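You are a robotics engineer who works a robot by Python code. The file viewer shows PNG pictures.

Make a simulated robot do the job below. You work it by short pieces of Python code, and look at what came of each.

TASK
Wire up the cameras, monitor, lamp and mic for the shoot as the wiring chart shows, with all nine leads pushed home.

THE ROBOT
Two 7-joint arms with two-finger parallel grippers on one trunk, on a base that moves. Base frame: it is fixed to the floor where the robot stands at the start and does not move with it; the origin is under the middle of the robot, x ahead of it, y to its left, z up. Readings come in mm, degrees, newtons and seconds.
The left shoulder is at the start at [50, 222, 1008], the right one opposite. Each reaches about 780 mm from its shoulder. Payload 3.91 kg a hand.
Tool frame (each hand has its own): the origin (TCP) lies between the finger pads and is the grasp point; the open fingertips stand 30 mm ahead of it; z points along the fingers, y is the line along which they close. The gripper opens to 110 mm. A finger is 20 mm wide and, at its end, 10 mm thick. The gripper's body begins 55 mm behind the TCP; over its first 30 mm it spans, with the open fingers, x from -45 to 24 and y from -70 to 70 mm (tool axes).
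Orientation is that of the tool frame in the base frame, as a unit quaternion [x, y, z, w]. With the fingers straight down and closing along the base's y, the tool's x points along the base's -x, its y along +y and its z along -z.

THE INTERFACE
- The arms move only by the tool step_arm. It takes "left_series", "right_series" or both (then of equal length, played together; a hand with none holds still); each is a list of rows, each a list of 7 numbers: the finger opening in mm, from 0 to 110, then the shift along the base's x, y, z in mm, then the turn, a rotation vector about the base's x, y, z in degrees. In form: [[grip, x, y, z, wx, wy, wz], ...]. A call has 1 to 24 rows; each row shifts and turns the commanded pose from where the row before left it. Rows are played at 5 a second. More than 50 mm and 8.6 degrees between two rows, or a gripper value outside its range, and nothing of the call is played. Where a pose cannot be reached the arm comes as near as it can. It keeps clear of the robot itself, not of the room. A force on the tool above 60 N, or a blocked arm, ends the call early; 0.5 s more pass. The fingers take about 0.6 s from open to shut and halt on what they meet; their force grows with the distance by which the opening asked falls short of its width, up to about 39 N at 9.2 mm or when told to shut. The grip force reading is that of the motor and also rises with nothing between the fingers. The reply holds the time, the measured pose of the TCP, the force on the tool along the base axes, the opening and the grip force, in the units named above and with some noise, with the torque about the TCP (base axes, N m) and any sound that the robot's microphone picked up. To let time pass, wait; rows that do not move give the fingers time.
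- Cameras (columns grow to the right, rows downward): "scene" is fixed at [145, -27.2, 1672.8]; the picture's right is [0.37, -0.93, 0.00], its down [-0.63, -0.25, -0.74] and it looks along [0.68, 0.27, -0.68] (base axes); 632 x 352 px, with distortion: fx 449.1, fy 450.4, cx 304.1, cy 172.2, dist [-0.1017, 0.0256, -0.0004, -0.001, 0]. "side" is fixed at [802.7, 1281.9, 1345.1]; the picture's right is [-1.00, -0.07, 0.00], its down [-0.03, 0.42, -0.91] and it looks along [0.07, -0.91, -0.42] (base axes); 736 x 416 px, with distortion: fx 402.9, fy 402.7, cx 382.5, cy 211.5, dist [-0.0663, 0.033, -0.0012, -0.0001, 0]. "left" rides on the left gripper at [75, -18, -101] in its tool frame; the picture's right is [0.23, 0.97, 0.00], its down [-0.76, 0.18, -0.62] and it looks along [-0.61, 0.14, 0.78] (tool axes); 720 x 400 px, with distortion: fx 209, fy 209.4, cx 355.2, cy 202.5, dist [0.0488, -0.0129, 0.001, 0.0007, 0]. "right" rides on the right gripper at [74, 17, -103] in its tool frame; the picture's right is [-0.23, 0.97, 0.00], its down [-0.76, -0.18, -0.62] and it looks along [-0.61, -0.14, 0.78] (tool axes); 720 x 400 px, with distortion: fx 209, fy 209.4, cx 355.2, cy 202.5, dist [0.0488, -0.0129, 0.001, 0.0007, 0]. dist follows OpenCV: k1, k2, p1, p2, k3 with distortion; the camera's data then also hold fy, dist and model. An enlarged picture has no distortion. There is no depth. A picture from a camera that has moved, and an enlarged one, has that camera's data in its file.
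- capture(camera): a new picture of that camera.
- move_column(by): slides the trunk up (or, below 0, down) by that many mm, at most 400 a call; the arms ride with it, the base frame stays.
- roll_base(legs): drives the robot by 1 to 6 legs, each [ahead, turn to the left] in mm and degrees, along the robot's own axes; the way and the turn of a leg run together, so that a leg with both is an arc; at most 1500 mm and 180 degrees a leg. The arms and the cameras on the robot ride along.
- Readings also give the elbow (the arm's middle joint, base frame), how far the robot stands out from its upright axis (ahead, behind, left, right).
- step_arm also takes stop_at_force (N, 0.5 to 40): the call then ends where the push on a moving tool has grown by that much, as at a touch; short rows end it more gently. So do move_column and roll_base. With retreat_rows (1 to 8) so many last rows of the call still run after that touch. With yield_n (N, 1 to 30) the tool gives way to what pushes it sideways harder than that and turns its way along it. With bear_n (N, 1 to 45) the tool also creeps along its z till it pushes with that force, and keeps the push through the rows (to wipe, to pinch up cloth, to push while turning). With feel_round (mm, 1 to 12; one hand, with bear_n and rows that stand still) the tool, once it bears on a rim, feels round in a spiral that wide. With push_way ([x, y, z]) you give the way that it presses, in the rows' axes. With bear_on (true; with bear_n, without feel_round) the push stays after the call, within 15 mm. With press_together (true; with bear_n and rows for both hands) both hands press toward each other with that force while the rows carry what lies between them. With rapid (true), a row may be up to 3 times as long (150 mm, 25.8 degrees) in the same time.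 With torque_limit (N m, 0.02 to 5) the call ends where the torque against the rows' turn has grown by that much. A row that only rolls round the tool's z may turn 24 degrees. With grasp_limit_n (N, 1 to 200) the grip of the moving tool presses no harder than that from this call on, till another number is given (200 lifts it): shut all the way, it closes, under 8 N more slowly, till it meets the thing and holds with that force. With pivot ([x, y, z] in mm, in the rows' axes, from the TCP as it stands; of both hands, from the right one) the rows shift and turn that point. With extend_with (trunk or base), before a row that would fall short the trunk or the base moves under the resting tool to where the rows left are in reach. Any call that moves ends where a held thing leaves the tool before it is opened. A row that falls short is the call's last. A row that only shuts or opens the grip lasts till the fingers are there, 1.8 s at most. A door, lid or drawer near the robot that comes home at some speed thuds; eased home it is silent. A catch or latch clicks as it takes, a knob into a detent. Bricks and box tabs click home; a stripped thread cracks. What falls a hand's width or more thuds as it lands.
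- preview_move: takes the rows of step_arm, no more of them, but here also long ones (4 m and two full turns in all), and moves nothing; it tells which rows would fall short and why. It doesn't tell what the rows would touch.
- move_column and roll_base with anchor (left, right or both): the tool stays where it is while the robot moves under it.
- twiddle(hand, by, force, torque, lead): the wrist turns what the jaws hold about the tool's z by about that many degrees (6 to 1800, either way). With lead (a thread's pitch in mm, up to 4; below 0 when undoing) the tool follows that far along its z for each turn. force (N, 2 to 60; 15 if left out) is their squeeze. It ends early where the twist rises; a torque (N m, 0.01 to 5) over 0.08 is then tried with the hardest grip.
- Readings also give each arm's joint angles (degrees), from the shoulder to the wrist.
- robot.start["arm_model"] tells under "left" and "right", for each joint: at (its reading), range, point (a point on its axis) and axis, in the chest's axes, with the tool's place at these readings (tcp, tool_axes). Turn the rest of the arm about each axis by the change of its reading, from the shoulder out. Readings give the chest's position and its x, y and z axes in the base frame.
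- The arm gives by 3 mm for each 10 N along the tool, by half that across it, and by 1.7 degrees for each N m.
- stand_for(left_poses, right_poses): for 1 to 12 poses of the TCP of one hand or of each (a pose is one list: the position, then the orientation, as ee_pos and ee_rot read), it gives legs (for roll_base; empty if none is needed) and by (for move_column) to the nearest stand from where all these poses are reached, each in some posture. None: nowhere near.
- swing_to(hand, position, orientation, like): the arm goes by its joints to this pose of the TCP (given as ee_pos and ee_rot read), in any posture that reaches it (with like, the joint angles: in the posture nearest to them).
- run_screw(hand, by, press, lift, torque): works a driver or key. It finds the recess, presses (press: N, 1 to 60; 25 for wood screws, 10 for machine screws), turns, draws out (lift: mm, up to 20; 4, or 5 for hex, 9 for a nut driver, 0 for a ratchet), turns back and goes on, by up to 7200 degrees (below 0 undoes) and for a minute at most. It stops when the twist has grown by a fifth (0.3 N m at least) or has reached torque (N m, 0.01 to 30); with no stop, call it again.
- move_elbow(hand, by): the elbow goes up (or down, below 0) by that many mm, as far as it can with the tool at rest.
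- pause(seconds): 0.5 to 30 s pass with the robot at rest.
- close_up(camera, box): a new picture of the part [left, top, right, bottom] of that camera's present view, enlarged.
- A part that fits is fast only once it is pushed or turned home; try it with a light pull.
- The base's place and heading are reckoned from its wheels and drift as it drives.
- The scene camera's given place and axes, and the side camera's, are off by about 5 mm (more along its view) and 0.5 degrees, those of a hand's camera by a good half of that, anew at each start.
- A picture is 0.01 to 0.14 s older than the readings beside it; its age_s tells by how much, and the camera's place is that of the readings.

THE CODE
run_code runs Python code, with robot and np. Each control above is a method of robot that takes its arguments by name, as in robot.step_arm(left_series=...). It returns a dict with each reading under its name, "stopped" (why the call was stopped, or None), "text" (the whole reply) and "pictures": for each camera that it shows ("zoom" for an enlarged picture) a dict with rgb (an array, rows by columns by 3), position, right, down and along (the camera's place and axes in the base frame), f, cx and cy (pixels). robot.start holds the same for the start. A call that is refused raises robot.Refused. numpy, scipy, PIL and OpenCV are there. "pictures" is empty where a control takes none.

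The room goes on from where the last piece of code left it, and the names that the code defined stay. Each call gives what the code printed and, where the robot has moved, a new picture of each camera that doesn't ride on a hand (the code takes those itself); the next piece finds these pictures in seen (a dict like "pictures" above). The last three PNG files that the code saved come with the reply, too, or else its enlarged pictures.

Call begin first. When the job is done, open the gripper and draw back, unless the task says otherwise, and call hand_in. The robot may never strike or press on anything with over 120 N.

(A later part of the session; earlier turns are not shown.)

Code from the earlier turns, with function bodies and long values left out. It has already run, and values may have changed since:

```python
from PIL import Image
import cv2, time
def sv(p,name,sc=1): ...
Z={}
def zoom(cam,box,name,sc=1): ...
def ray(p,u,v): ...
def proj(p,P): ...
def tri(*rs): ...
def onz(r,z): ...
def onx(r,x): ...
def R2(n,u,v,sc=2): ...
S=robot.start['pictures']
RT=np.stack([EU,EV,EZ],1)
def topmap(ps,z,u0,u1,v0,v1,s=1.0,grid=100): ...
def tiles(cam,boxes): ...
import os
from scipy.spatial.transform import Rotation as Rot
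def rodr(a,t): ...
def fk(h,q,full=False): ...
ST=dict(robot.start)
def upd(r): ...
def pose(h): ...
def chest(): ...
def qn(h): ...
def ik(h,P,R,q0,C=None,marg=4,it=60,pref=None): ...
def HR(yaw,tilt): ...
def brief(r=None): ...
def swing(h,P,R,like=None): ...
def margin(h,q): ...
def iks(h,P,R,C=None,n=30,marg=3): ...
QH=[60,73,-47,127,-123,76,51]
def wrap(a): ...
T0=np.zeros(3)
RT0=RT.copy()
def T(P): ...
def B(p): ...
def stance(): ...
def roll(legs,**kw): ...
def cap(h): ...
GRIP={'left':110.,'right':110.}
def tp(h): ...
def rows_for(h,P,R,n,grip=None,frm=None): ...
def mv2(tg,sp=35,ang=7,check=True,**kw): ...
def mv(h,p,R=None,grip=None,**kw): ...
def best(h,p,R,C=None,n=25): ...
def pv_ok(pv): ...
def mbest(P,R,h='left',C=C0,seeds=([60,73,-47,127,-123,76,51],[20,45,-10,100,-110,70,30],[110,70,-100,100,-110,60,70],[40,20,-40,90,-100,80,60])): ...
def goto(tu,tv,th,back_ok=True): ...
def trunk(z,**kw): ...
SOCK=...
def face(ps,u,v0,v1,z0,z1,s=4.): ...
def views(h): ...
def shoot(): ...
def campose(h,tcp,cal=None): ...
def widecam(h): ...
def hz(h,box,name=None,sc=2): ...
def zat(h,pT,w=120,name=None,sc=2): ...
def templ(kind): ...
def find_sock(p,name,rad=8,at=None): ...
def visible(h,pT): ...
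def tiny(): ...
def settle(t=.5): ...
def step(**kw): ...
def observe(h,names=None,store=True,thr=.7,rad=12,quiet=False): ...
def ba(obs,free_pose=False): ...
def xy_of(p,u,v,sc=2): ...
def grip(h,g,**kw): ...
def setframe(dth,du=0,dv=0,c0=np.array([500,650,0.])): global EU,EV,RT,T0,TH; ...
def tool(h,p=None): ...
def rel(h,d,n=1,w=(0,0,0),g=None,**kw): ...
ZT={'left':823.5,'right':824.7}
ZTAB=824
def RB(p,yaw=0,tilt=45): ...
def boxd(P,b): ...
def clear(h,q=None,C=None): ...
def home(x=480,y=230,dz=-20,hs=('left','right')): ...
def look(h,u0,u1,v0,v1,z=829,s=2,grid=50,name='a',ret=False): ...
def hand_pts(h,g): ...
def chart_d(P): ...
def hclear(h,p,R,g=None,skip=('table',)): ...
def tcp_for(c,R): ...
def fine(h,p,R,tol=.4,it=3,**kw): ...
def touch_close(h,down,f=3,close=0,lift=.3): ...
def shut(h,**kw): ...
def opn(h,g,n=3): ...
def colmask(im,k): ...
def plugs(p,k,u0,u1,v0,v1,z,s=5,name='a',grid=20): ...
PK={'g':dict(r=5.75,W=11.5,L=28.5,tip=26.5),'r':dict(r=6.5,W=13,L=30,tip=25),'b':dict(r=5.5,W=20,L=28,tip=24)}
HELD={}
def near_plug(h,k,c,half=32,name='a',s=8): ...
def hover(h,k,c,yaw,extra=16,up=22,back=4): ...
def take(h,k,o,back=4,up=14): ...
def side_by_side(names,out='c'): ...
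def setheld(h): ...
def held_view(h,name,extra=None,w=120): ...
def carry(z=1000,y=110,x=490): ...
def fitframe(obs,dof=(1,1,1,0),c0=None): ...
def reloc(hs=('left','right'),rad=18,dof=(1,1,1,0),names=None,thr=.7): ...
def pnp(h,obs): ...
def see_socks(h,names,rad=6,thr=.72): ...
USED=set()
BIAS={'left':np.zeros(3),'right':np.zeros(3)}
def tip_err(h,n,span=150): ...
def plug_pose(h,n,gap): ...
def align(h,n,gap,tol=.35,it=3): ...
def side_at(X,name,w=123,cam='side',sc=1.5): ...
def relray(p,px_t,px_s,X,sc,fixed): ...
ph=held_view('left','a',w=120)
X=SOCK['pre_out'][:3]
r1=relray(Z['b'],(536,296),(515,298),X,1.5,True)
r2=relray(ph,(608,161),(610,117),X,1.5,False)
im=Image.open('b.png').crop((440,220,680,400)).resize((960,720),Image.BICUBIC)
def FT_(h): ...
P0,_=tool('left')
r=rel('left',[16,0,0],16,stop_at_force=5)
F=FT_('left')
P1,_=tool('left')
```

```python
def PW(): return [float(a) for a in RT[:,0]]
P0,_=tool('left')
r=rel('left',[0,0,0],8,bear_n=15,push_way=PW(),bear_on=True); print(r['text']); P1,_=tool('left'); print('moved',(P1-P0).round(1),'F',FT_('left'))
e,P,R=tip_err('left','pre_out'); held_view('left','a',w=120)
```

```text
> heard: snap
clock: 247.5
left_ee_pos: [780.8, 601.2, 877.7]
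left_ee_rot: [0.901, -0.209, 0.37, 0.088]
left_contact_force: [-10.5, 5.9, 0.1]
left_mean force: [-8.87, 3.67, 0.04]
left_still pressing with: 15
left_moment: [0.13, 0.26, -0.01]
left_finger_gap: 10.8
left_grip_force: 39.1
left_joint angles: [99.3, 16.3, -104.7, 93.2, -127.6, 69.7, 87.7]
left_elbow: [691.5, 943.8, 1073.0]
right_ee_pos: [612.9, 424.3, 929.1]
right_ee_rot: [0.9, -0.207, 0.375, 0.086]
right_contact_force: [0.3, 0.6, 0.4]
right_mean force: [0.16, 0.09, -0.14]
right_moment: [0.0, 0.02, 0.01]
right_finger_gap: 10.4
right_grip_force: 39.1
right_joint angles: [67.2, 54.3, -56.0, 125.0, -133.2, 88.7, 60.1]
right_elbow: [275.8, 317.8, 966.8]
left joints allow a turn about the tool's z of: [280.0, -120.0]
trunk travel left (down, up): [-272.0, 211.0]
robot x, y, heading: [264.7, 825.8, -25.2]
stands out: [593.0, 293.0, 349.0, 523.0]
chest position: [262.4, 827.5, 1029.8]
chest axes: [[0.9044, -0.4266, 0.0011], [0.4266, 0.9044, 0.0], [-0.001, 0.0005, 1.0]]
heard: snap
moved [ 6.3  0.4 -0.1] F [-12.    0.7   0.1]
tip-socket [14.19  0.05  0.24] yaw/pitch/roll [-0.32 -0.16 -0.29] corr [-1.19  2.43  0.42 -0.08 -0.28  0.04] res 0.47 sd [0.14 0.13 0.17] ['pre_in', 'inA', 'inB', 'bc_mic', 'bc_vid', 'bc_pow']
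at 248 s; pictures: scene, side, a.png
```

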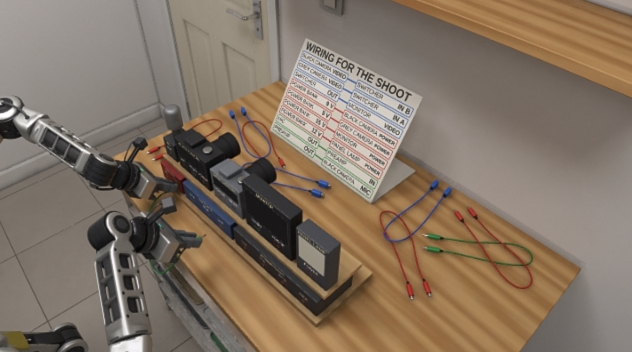

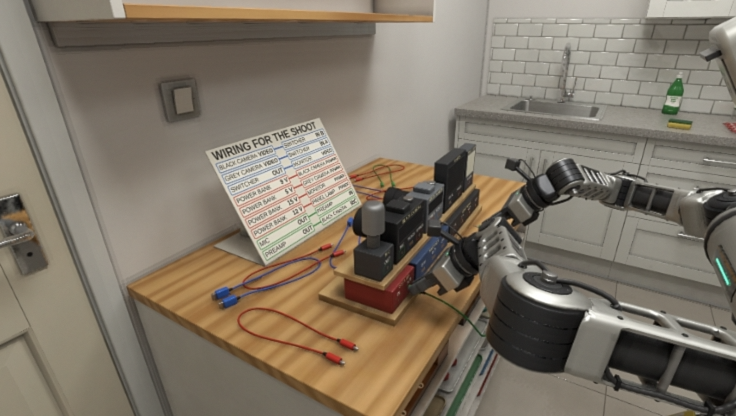

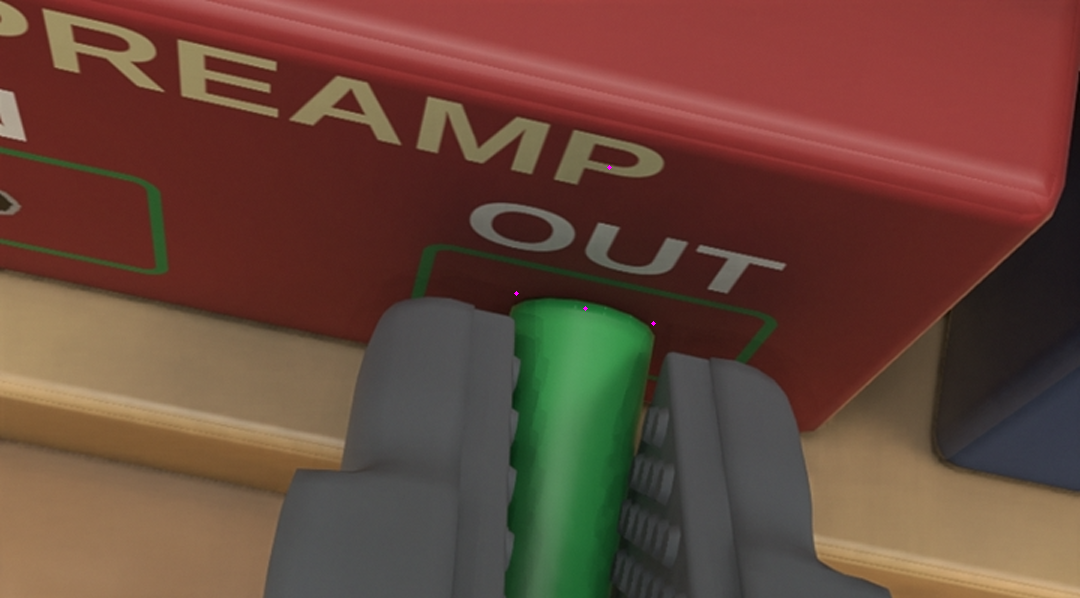

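```python
def release(h,n,back=(-45,0,45)):
    rel(h,[-2,0,0],2); settle(); print('F before opening',FT_(h))
    opn(h,PK[HELD[h]['k']]['W']+12); rel(h,[-6,0,14],2); rel(h,np.array(back)-[-6,0,14],4); USED.add(n); HELD.pop(h)
release('left','pre_out'); settle()
zat('left',[470,871,860],200,'a',1.3); side_at([480,866,857],'b',sc=1)
```

```text
F before opening [-10.6   0.8   0. ]
at 252 s; pictures: scene, side, a.png, b.png
```

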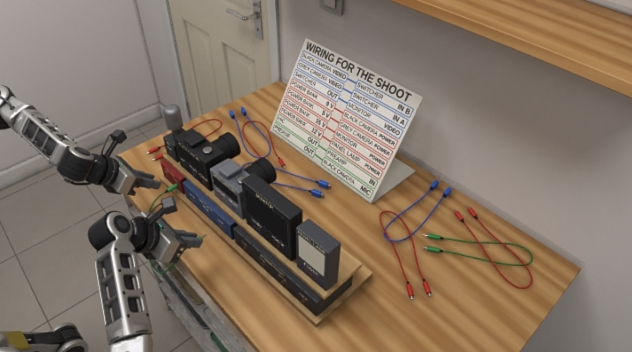

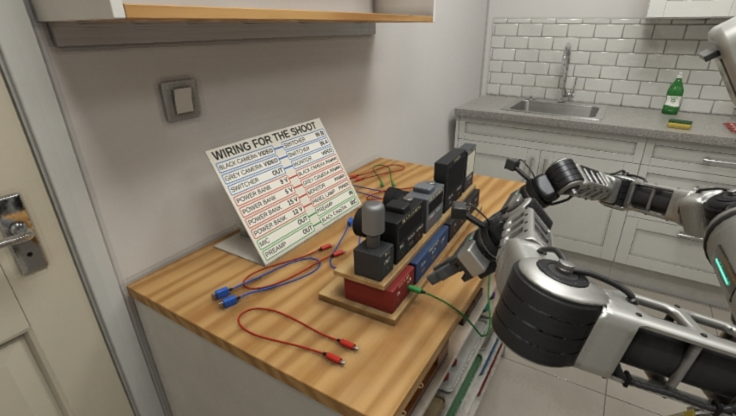

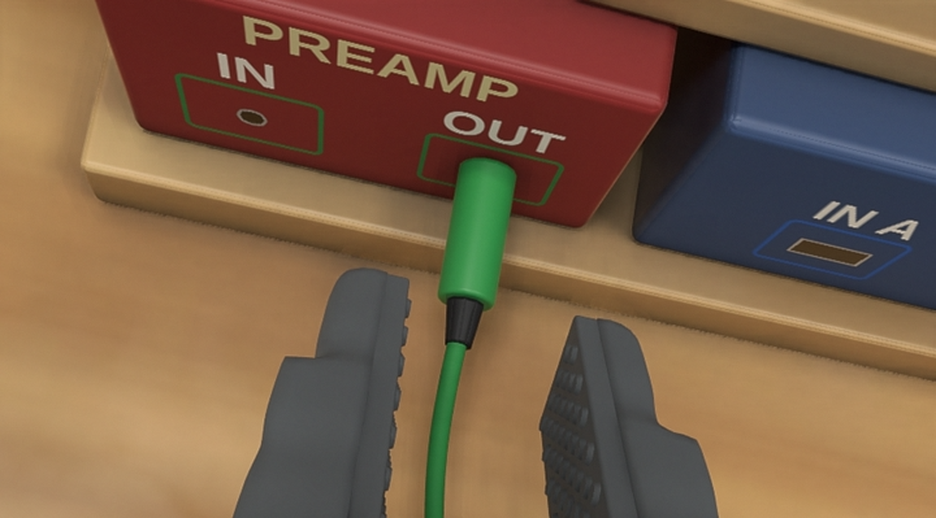

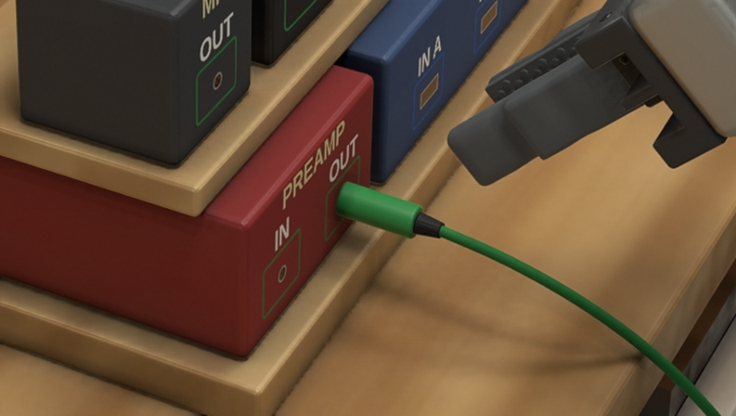

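```python
def release(h,n,back=(-45,0,45)):
    for i in range(4):
        rel(h,[-1.5,0,0],1); settle(); F=FT_(h)
        if F[0]>-5: break
    print('F before opening',F)
    opn(h,PK[HELD[h]['k']]['W']+12); rel(h,[-6,0,14],2); rel(h,np.array(back)-[-6,0,14],4); USED.add(n); HELD.pop(h)
mv('left',[380,1000,960],HR(0,45)); mv('left',[320,1230,900],HR(0,45))
def present(h,n,gap=14,via=(-30,0,25)):
    p,R=plug_pose(h,n,gap); mv(h,p+via,R,sp=15); mv(h,p,R,sp=10); settle()
    e,P,Rm=tip_err(h,n); w=Rot.from_matrix(R@Rm.T).as_rotvec(degrees=True)
    d=-e-[4,0,0]; d=d-np.cross(np.radians(w),Rm@HELD[h]['tip']); rel(h,d,4,w)
present('right','bc_mic'); e=align('right','bc_mic',3,tol=.5,it=2)
side_at([505,850,924],'b'); held_view('right','a',w=120)
im=Image.open('b.png').crop((400,220,700,400)).resize((900,540),Image.BICUBIC); im.save('b.png')
```

```text
WARN left off by 4.7
tip-socket [-10.81  -0.85   2.57] yaw/pitch/roll [0.17 0.08 0.56] corr [ 1.44 -2.56 -1.46  0.2  -0.14  0.17] res 0.31 sd [0.19 0.21 0.23] ['pre_in', 'inA', 'mic_out', 'bc_mic', 'bc_vid', 'bc_pow']
tip-socket [-3.07  0.28 -0.18] yaw/pitch/roll [ 0.1  -0.   -0.22] corr [ 0.97 -1.58 -0.07  0.06  0.01  0.23] res 0.15 sd [0.16 0.23 0.22] ['pre_in', 'mic_out', 'bc_mic', 'bc_vid', 'bc_pow']
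at 263 s; pictures: scene, side, a.png, b.png
```

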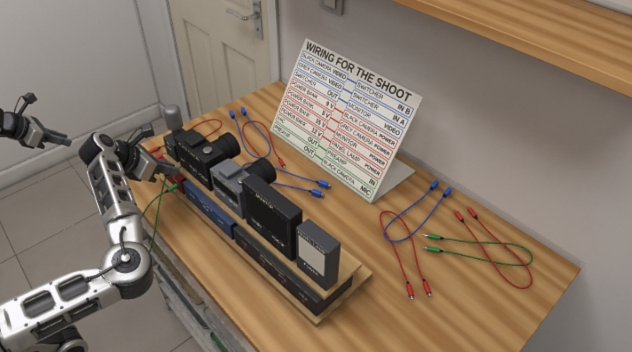

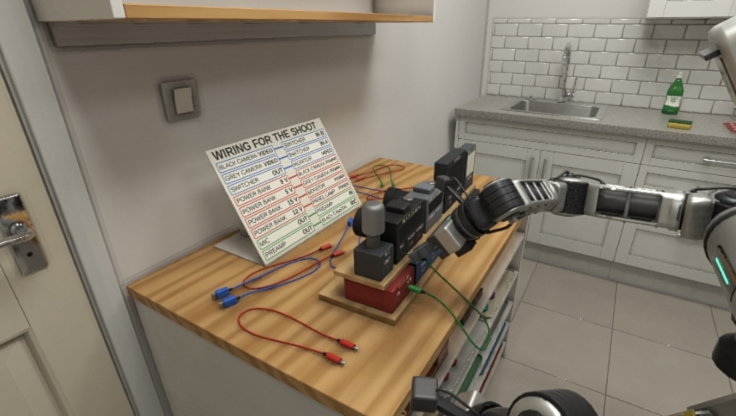

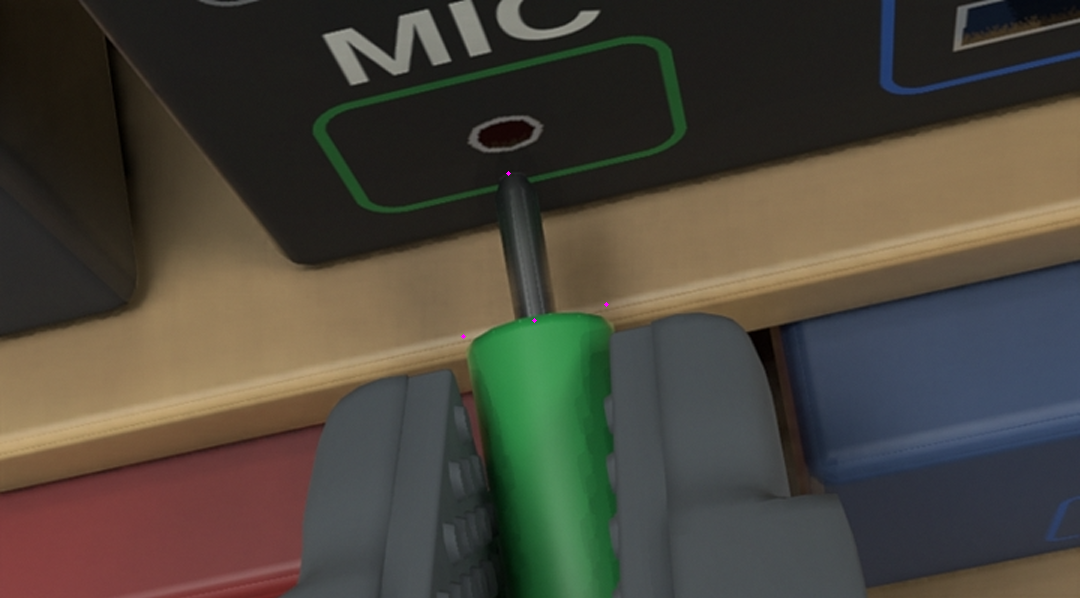

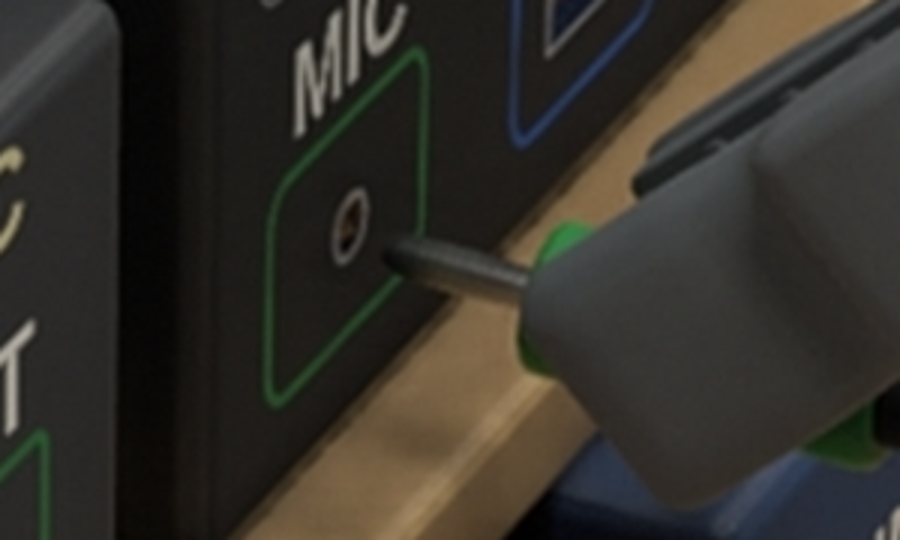

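```python
BIAS['right']=np.array([0,.2,1.3])
def push(h,n,f=15,first=5,depth=14):
    P0,_=tool(h); r=upd(robot.step_arm(**{h+'_series':[[0.,*[float(a) for a in RT[:,0]],0,0,0]]*(depth+2)},stop_at_force=first))
    if 'heard' in r['text']: print('  >',[l for l in r['text'].split('\n') if 'heard' in l])
    settle(); e,P,R=tip_err(h,n); print('F',FT_(h))
    if e[0]<3.5: print('NOT IN'); return False
    r=rel(h,[0,0,0],10,bear_n=f,push_way=PW(),bear_on=True); e,P,R=tip_err(h,n); print('F',FT_(h))
    return 'snap' in r['text'] or 'click' in r['text']
e=align('right','bc_mic',3,tol=.5,it=3); print(push('right','bc_mic')); held_view('right','a',w=120)
```

```text
tip-socket [-3.13  0.17 -1.37] yaw/pitch/roll [ 0.09  0.03 -0.26] corr [ 0.9  -1.47  0.01  0.02 -0.02  0.21] res 0.11 sd [0.16 0.21 0.22] ['pre_in', 'mic_out', 'bc_mic', 'bc_vid', 'bc_pow']
tip-socket [-2.91  0.12 -0.75] yaw/pitch/roll [ 0.19  0.05 -0.08] corr [ 0.47 -1.97 -1.46  0.24 -0.08  0.22] res 0.49 sd [0.17 0.16 0.18] ['pre_in', 'inA', 'inB', 'mic_out', 'bc_mic', 'bc_vid', 'bc_pow']
tip-socket [-3.67 -0.61  0.33] yaw/pitch/roll [ 0.2   0.11 -0.01] corr [ 0.41 -1.78 -1.86  0.3  -0.06  0.27] res 0.34 sd [0.19 0.2  0.25] ['inA', 'inB', 'mic_out', 'bc_mic', 'bc_vid', 'bc_pow']
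tip-socket [ 8.15  0.02 -0.33] yaw/pitch/roll [-0.38 -0.29 -0.65] corr [ 0.71 -2.49 -0.3  -0.1   0.    0.11] res 0.05 sd [0.16 0.27 0.25] ['mic_out', 'bc_vid', 'bc_pow']
F [-1.3 -2.3 -0.2]
  > heard: snap
tip-socket [13.95  0.04 -0.32] yaw/pitch/roll [-0.34 -1.12 -0.89] corr [ 0.51 -1.56 -0.28 -0.13  0.    0.13] res 0.06 sd [0.15 0.27 0.24] ['mic_out', 'bc_vid', 'bc_pow']
F [-16.   -4.2  -0.2]
True
at 272 s; pictures: scene, side, a.png
```

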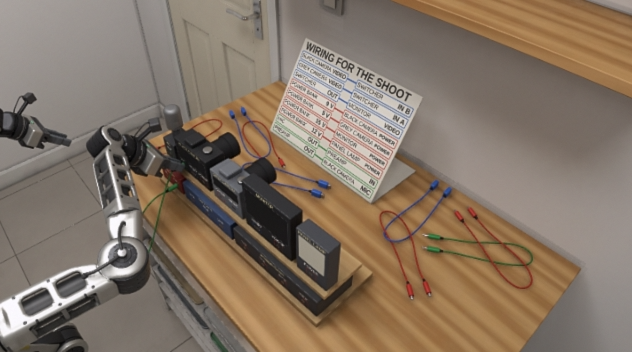

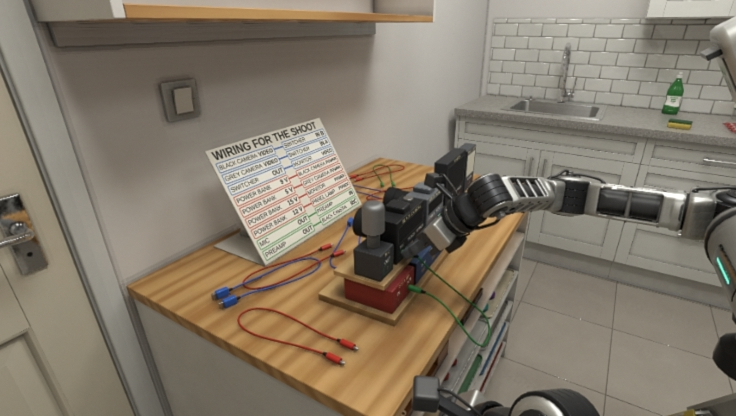

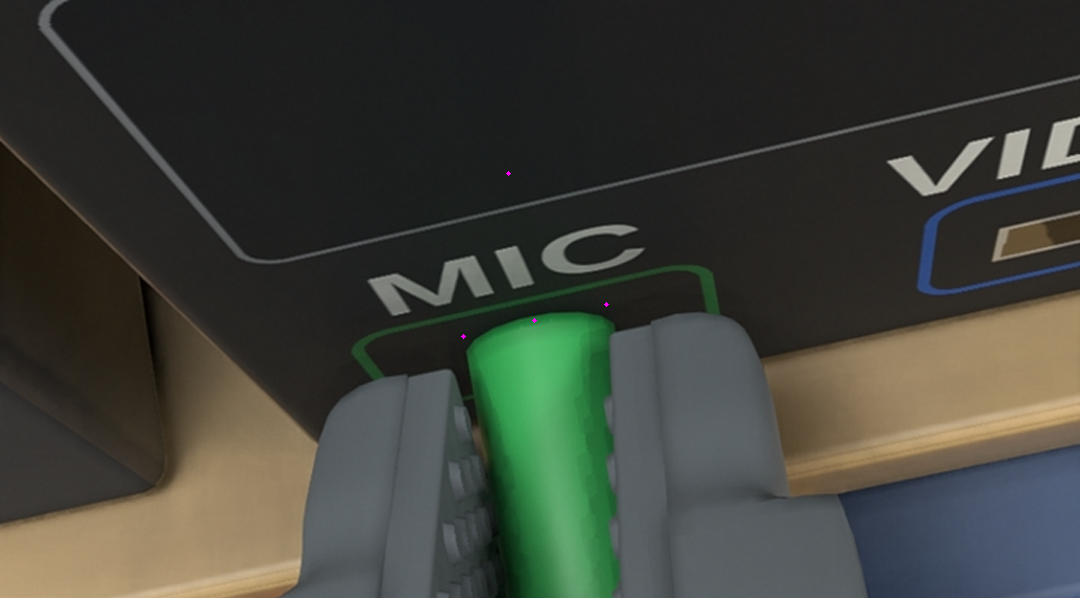

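```python
BIAS['right']=np.array([0,.2,1.0])
release('right','bc_mic'); mv('right',[380,720,1040],HR(0,45)); settle()
side_at([450,850,860],'a',w=200,sc=1.3)
```

```text
F before opening [-4.6 -3.7  0. ]
at 280 s; pictures: scene, side, a.png
```

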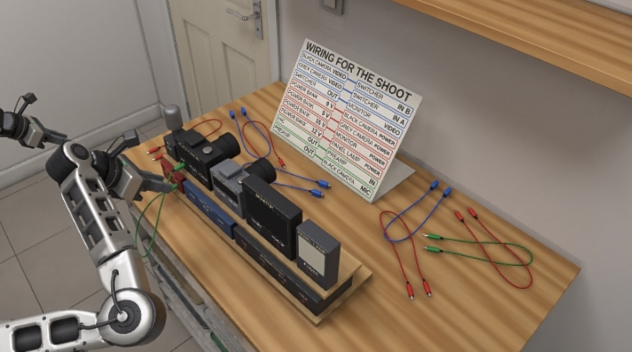

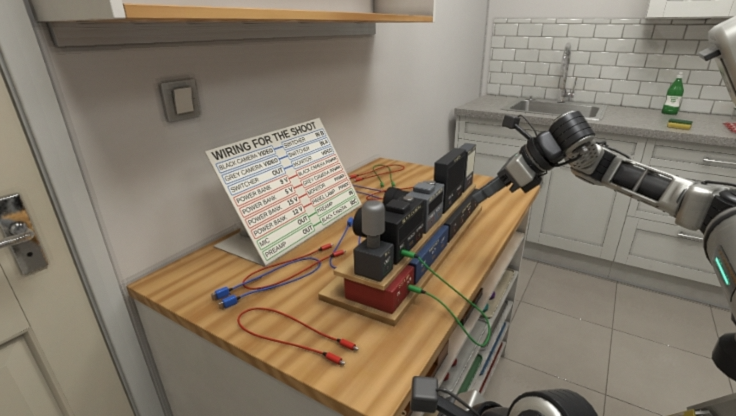

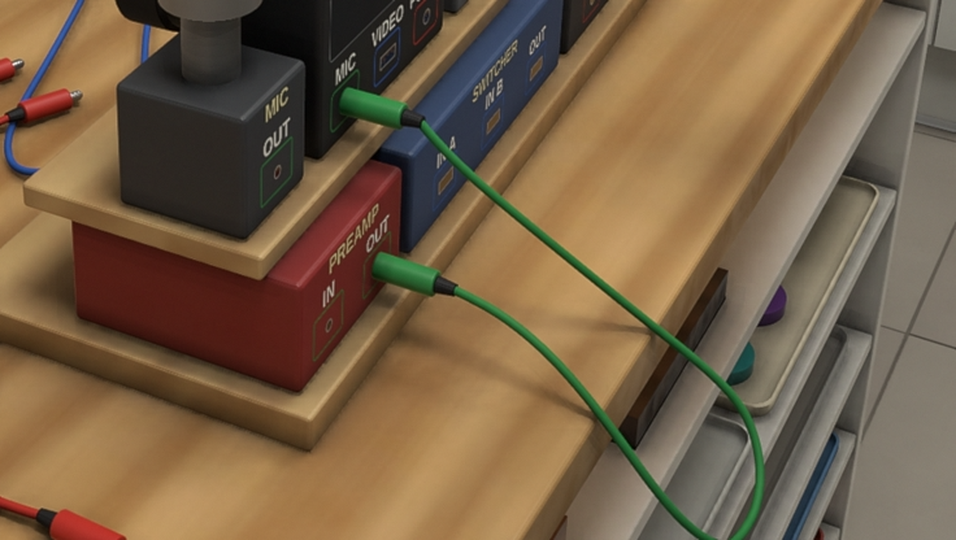

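```python
mv('left',[360,1130,1040],HR(0,45))
home(dz=10); trunk(1110)
goto(22,230,30); brief()
R=HR(0,55); p=tcp_for([885,78,ZTAB],R); print(hclear('right',p,R,20))
mv('right',[700,90,1050],HR(5,55),60); settle(); print(clear('right'),clear('left'))
look('right',740,1040,-10,380,z=827,s=2.2,grid=50)
```

```text
stance [ 16.1 225.   29.5]
l: [ 571.3  473.4 1119. ] F[ 0.3 -0.6 -0.1] gap 23.5 q[ 118   60  -93  120 -106   79   61]
r: [ 602.    10.3 1120.6] F[ 0.3 -0.4 -1.3] gap 23.6 q[  88   55  -57  119 -115   95   55]
base [105.3, 209.3, 3.7] out [512.0, 293.0, 531.0, 527.0] chest [105.6, 210.9, 1109.6] t=295.6
('wall', 122)
{'upper': ('table', 228), 'fore': ('table', 249)} {'upper': ('table', 432), 'fore': ('mon', 314)}
at 299 s; pictures: scene, side, a.png
```

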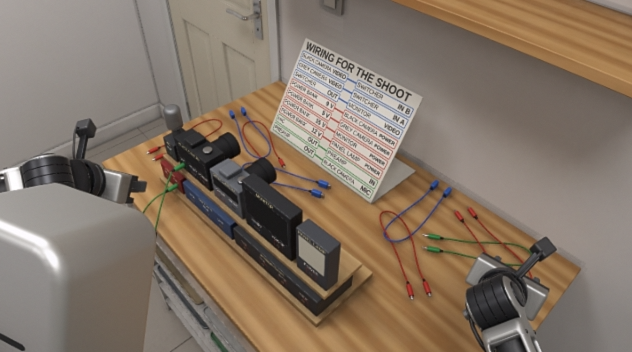

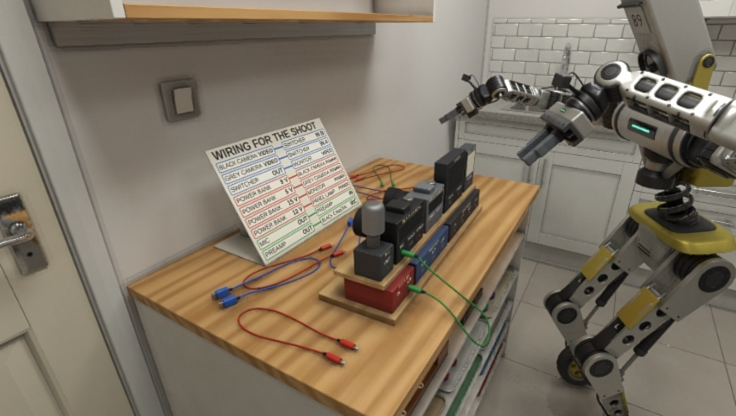

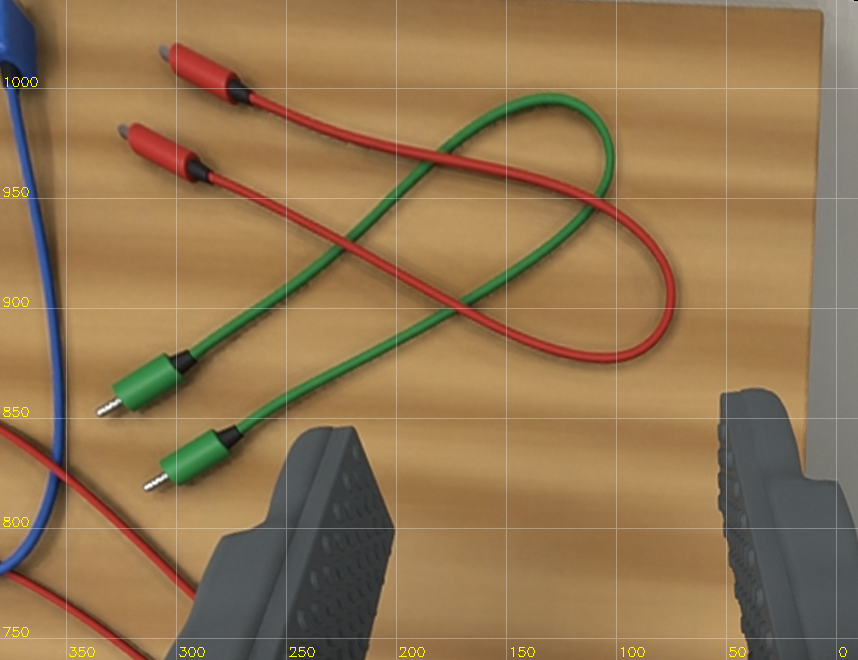

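```python
setframe(0,15,4)
def cable_at(h,k,c,z,half=30,name='a',rad=8):
    b=(c[0]-half,c[0]+half,c[1]-half,c[1]+half); s=6; p=look(h,*b,z=z,name=None); im=topmap([p],z,*b,s,0); m=colmask(im,k)
    m=cv2.morphologyEx(m,cv2.MORPH_OPEN,np.ones((7,7),np.uint8)); ys,xs=np.nonzero(m); P=np.stack([b[1]-ys/s,b[3]-xs/s],1)
    q=P[np.argmin(np.linalg.norm(P-c[:2],axis=1))]
    for i in range(3):
        Q=P[np.linalg.norm(P-q,axis=1)<rad]; q=Q.mean(0)
    w,V=np.linalg.eigh(np.cov((Q-q).T)); d=V[:,1]*np.sign(V[0,1])
    vis=topmap([p],z,*b,s,10); px=lambda a:(int(round((b[3]-a[1])*s)),int(round((b[1]-a[0])*s))); cv2.line(vis,px(q-d*6),px(q+d*6),(255,255,255),1)
    if name: Image.fromarray(vis).save(name+'.png')
    print('cable',q.round(1),'dir',round(np.degrees(np.arctan2(d[1],d[0])),1)); return q,d
def grab_cable(h,k,c,yaw,tilt,g=20,lift=(-15,0,60),zc=2.5,off=(0,0)):
    R=HR(yaw,tilt); p=tcp_for([c[0],c[1],ZT[h]+25],R); print('clear',hclear(h,p-[0,0,25],R,g))
    mv(h,p+[0,0,50],R,g+8); print(clear(h)); mv(h,p,R,sp=20); settle(); print(clear(h))
    q,d=cable_at(h,k,np.array(c,float),ZT[h]+zc); q=q+off
    GRIP[h]=float(g); fine(h,tcp_for([q[0],q[1],ZT[h]+13],R),R,tol=.8,it=2)
    touch_close(h,20); step(**{h+'_series':[[GRIP[h],0,0,0,0,0,0]]*4},bear_n=2,push_way=[0,0,-1],bear_on=True); shut(h)
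    rel(h,lift,5); settle(); print('gap after lift',ST[h+'_finger_gap'],FT_(h))
trunk(1060)
grab_cable('right','r',[890,71],0,55,lift=(-30,0,60))
sv(cap('right'),'b.png'); side_by_side('ab')
```

```text
clear ('wall', 117)
{'upper': ('table', 136), 'fore': ('table', 146)}
{'upper': ('table', 114), 'fore': ('table', 109)}
cable [890.   71.2] dir -0.6
touch corner [891.9  71.9 824.8] F [0.1, -1.2, -0.4]
gap 2.1 gripF 38.7 F [-1.1, -0.7, 2.5]
gap after lift 1.9 [ 0.5 -0.8  0.8]
at 313 s; pictures: scene, side, c.png
```

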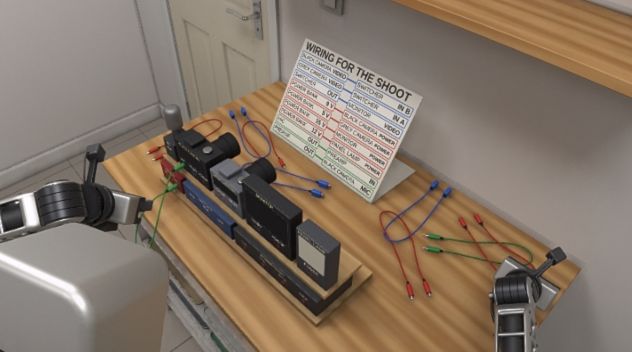

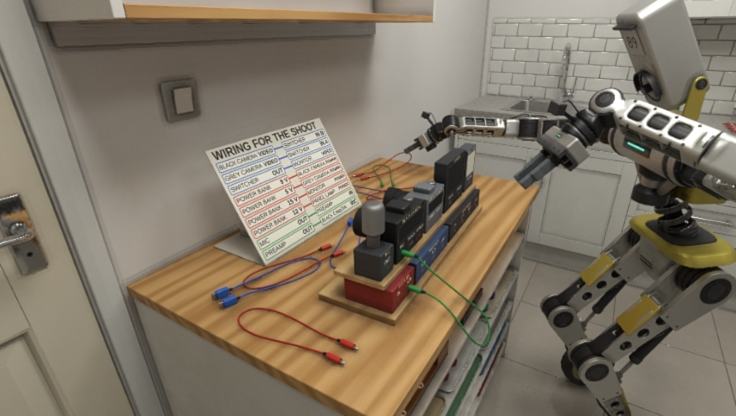

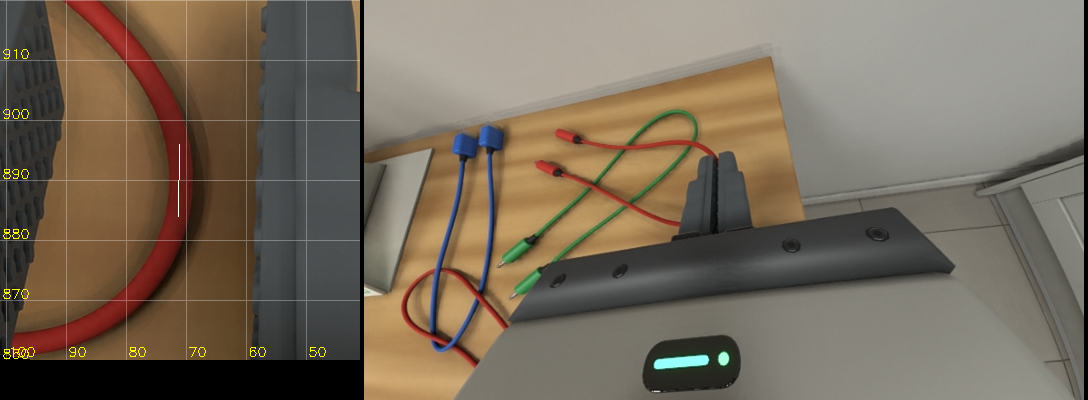

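```python
mv('right',[830,130,1050],HR(5,55),sp=15); trunk(1160); settle(1)
mv('right',[660,80,1165],HR(70,45),sp=14); settle(1.5)
zoom('scene',[330,150,600,350],'a',1.2)
mv('right',[410,70,900],HR(88,45),sp=14); mv('right',[385,70,862],sp=12); settle()
opn('right',24); rel('right',[0,-20,70],3); mv('right',[480,-80,1050],HR(30,45))
goto(*stance()[:2],0); trunk(1090); brief()
```

```text
stance [-3.000e-01  2.236e+02 -1.000e-01]
l: [ 640.4  205.7 1094. ] F[-0.2  0.2  0.3] gap 23.5 q[ 118   60  -94  120 -107   78   62]
r: [ 128.5 -354.   973.4] F[-0.5 -0.1 -0.3] gap 24.3 q[ 42 143 -73 129 -26  17 -52]
base [105.1, 212.2, -25.9] out [511.0, 293.0, 531.0, 555.0] chest [105.9, 211.7, 1088.7] t=340.7
at 341 s; pictures: scene, side, a.png
```

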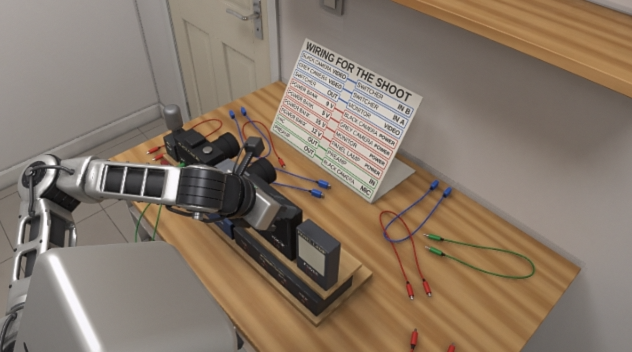

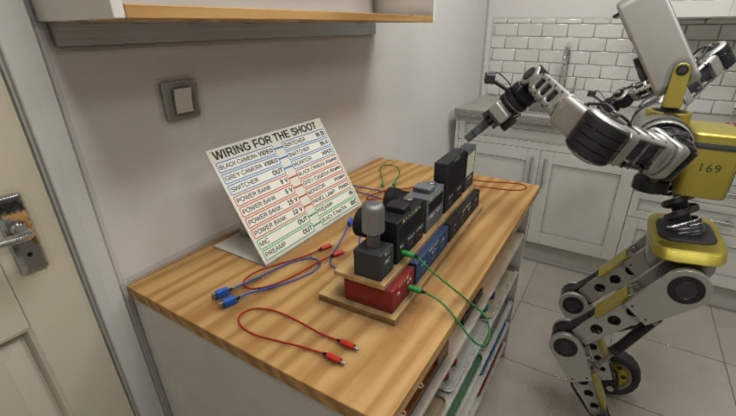

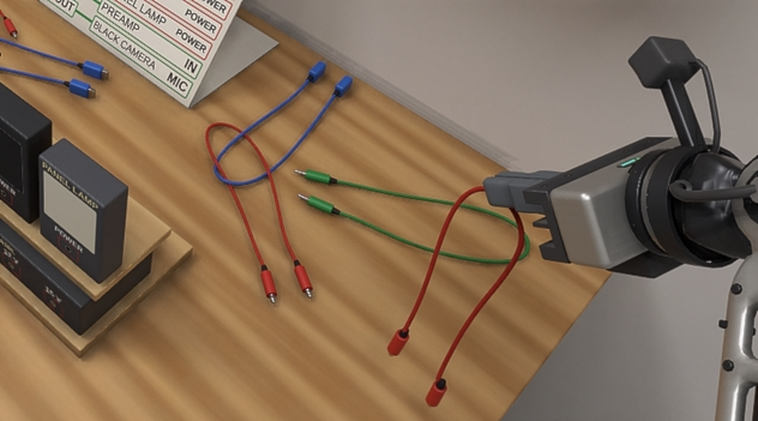

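```python
def rehome(h,p=(480,260,None)):
    z=ST['chest position'][2]-20 if p[2] is None else p[2]
    P,R=RB([p[0],p[1] if h=='left' else -p[1],z]); r=swing(h,B(P),RT@R,QH)
    if r['stopped']: print(r['stopped'])
rehome('right',(480,300,1050)); 
mv('left',[470,260,1100],HR(0,45),80); mv('left',[530,150,960],HR(5,45),80); settle(); print(clear('left')); brief()
p=look('left',500,720,20,260,name=None); pl=plugs(p,'r',500,720,20,260,ZTAB+6,s=3.2,grid=20)
```

```text
{'upper': ('mon', 131), 'fore': ('mon', 120)}
l: [548.7 -85.4 960. ] F[ 0.5 -1.  -0.6] gap 79.8 q[ 102   -2 -103   84 -122   81   97]
r: [ 405.5 -267.8 1049.7] F[0.3 0.6 0.2] gap 24.3 q[  71   68  -47  122 -117   84   47]
base [105.2, 212.2, -25.9] out [561.0, 293.0, 293.0, 564.0] chest [106.0, 211.7, 1088.2] t=347.6
plug [715.2 229.3] yaw 68.8 L 25.7 W 11.8
plug [686.3 252.3] yaw -133.7 L 29.1 W 12.2
plug [626.9 108.6] yaw 16.5 L 30.3 W 12.5
plug [599.9 177.5] yaw 28.2 L 30.0 W 11.9
at 348 s; pictures: scene, side, a.png
```

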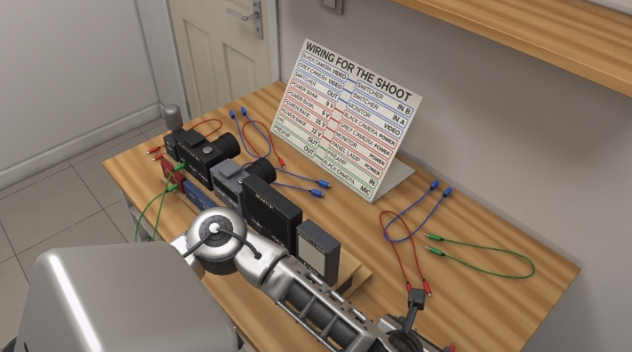

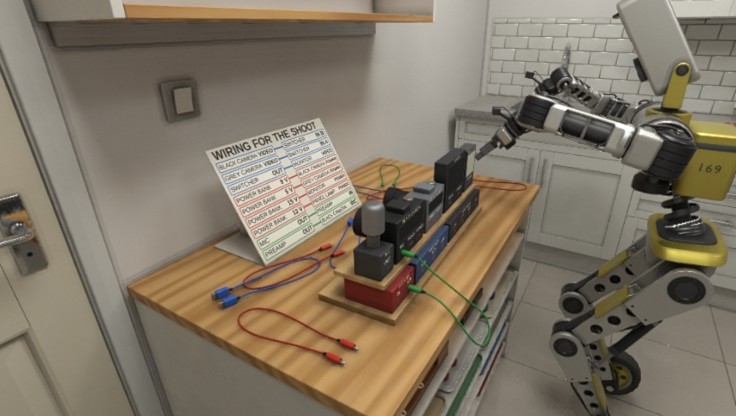

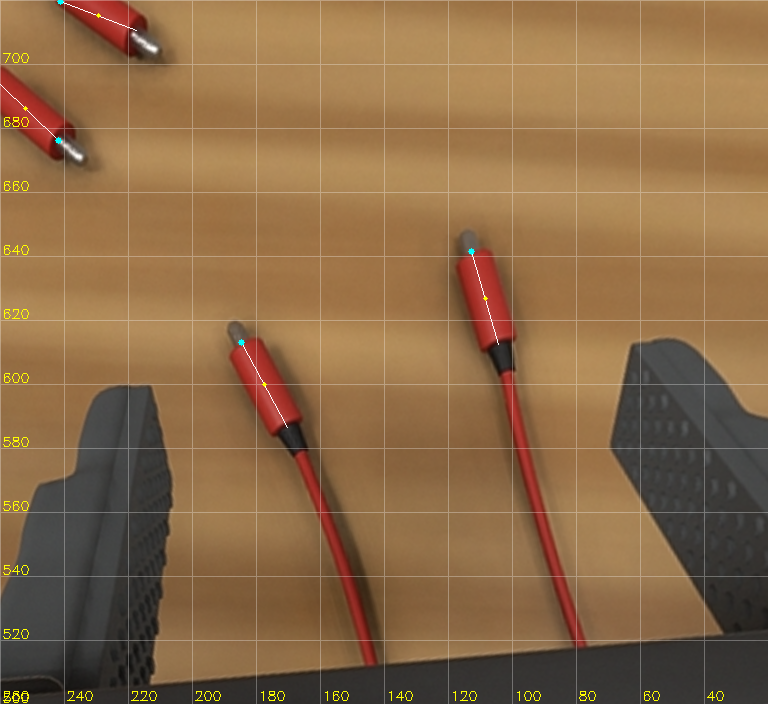

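```python
PK['r']=dict(r=6.0,W=12,L=28,tip=23.5); PK['g']['L']=27.5
o=hover('left','r',[599.9,177.5],28); take('left','r',o); setheld('left'); side_by_side('ab')
rel('left',[0,0,60],4); held_view('left','a')
```

```text
clear ('shelf', 134)
{'upper': ('mon', 115), 'fore': ('mon', 104)}
plug [599.4 179. ] yaw 28.6 L 29.2 W 11.8
touch corner [597.7 176.8 823.7] F [-0.1, 0.8, 0.4]
table under corner 822.9
gap 10.6 gripF 38.7 F [-0.5, 0.4, 2.6]
plug [600.7 177.6] yaw 32.2 L 29.4 W 9.6
in hand: centre [-1.6  0.8 28.1] dir [ 0.701 -0.059  0.71 ] corner z now 822.1
at 360 s; pictures: scene, side, c.png, a.png
```

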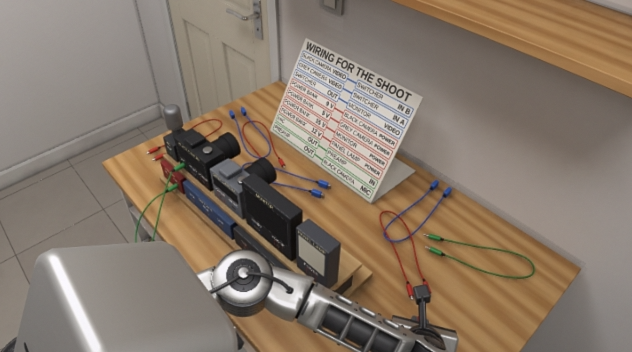

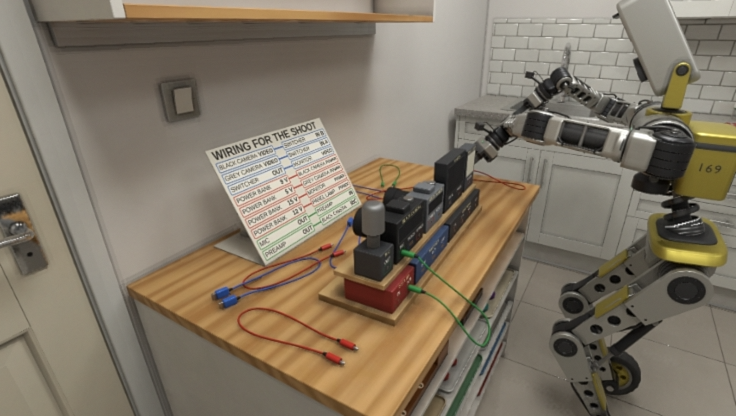

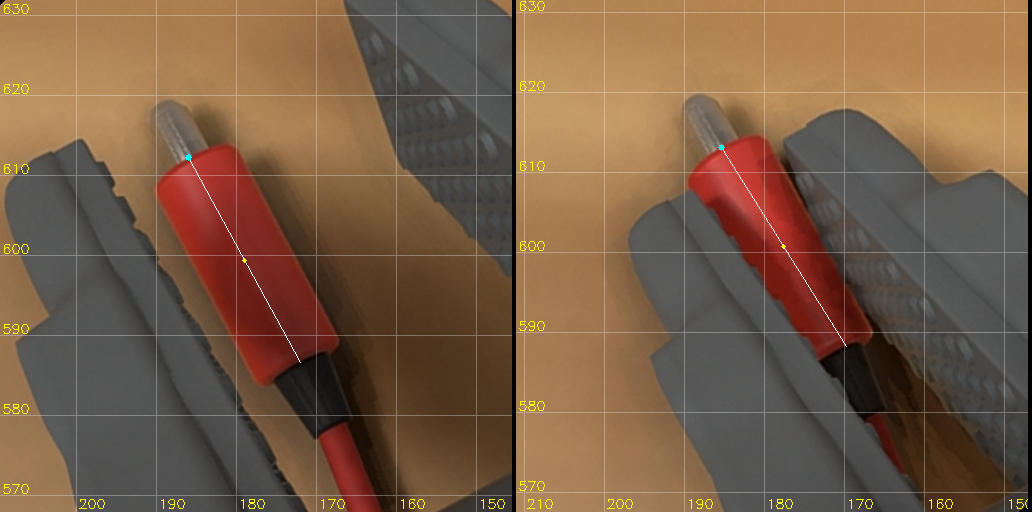

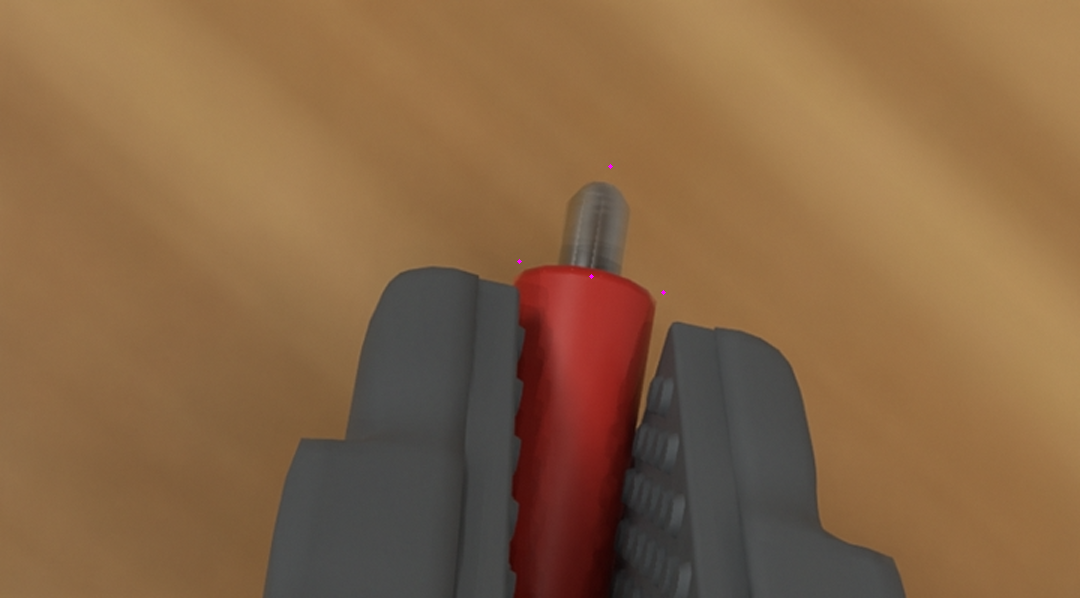

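```python
PK['r']['tip']=22.2; setheld('left'); BIAS['left'][1]=-.3
mv('left',[540,220,1010],HR(15,45),sp=14); mv('left',[470,310,1040],HR(-5,45),sp=14); print(hclear('left',*tp('left')))
mv('right',[530,70,970],HR(10,45),80); settle()
p=look('right',480,700,10,250,name=None); pl=plugs(p,'r',480,700,10,250,ZTAB+6,s=2.5,grid=50)
```

```text
('mon', 41)
at 366 s; pictures: scene, side, a.png
```

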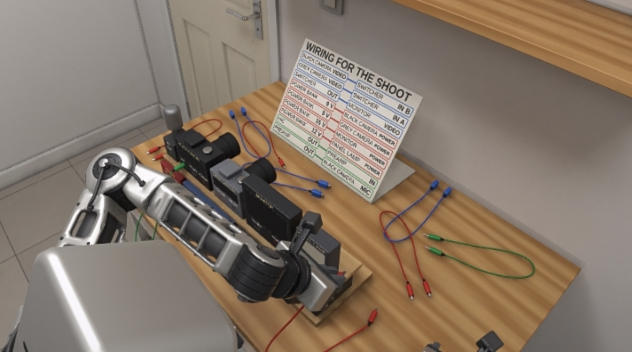

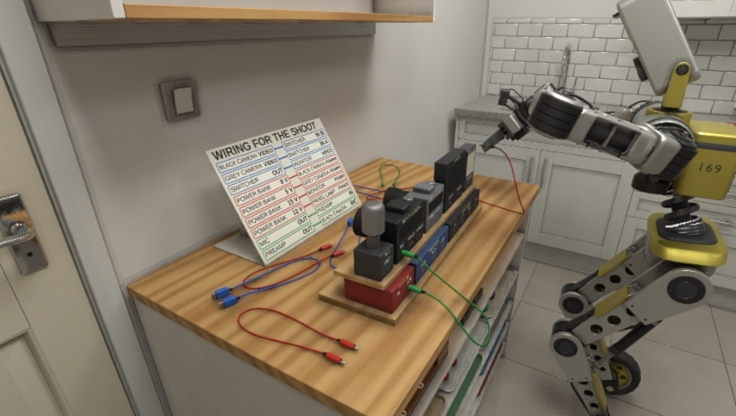

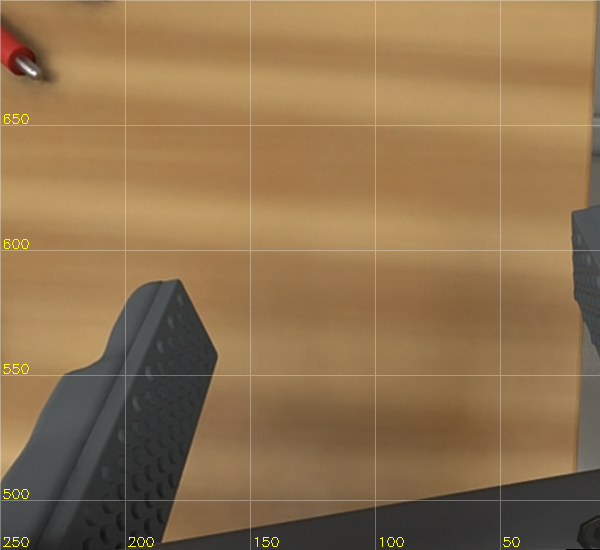

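```python
mv('right',[520,-60,1000],HR(10,45))
mv('left',[420,220,1010],HR(-40,45),sp=12); mv('left',[325,185,940],HR(-75,45),sp=12); settle(1.5); brief()
def scene_plugs(k,u0,u1,v0,v1,name='a',s=2.5,cam='scene'):
    global RT,T0
    q=proj(S[cam],np.array([[u,v-5,825] for u in(u0,u1) for v in(v0,v1)])@RT0.T); x0,y0=np.maximum(q.min(0),0); x1,y1=np.minimum(q.max(0),S[cam]['rgb'].shape[1::-1])
    p=robot.close_up(camera=cam,box=[float(a) for a in(x0,y0,x1,y1)])['pictures']['zoom']; sv_=(RT,T0); RT,T0=RT0,B0
    try: return plugs(p,k,u0,u1,v0,v1,825,s=s,name=name,grid=50)
    finally: RT,T0=sv_
B0=RT0@np.array([0,-5.,0])
mv('right',[540,80,980],HR(15,45),80); settle()
p=look('right',480,700,60,350,name=None); pl=plugs(p,'r',480,700,60,350,ZTAB+6,s=2.5,grid=50)
```

```text
WARN right off by 4.4
l: [381.6  36.6 940.5] F[ 0.2  0.2 -0.4] gap 10.7 q[  97   36 -101  133 -114   41   35]
r: [ 448.7 -273.4 1000. ] F[-0.4  0.6  0.3] gap 80.4 q[  65   65  -51  114 -118   71   35]
base [105.2, 212.2, -25.9] out [557.0, 293.0, 442.0, 557.0] chest [105.3, 210.3, 1089.7] t=373.9
plug [685.3 256.1] yaw -130.4 L 32.6 W 11.4
plug [572.9 283.5] yaw 17.7 L 30.7 W 14.4
at 376 s; pictures: scene, side, a.png
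```

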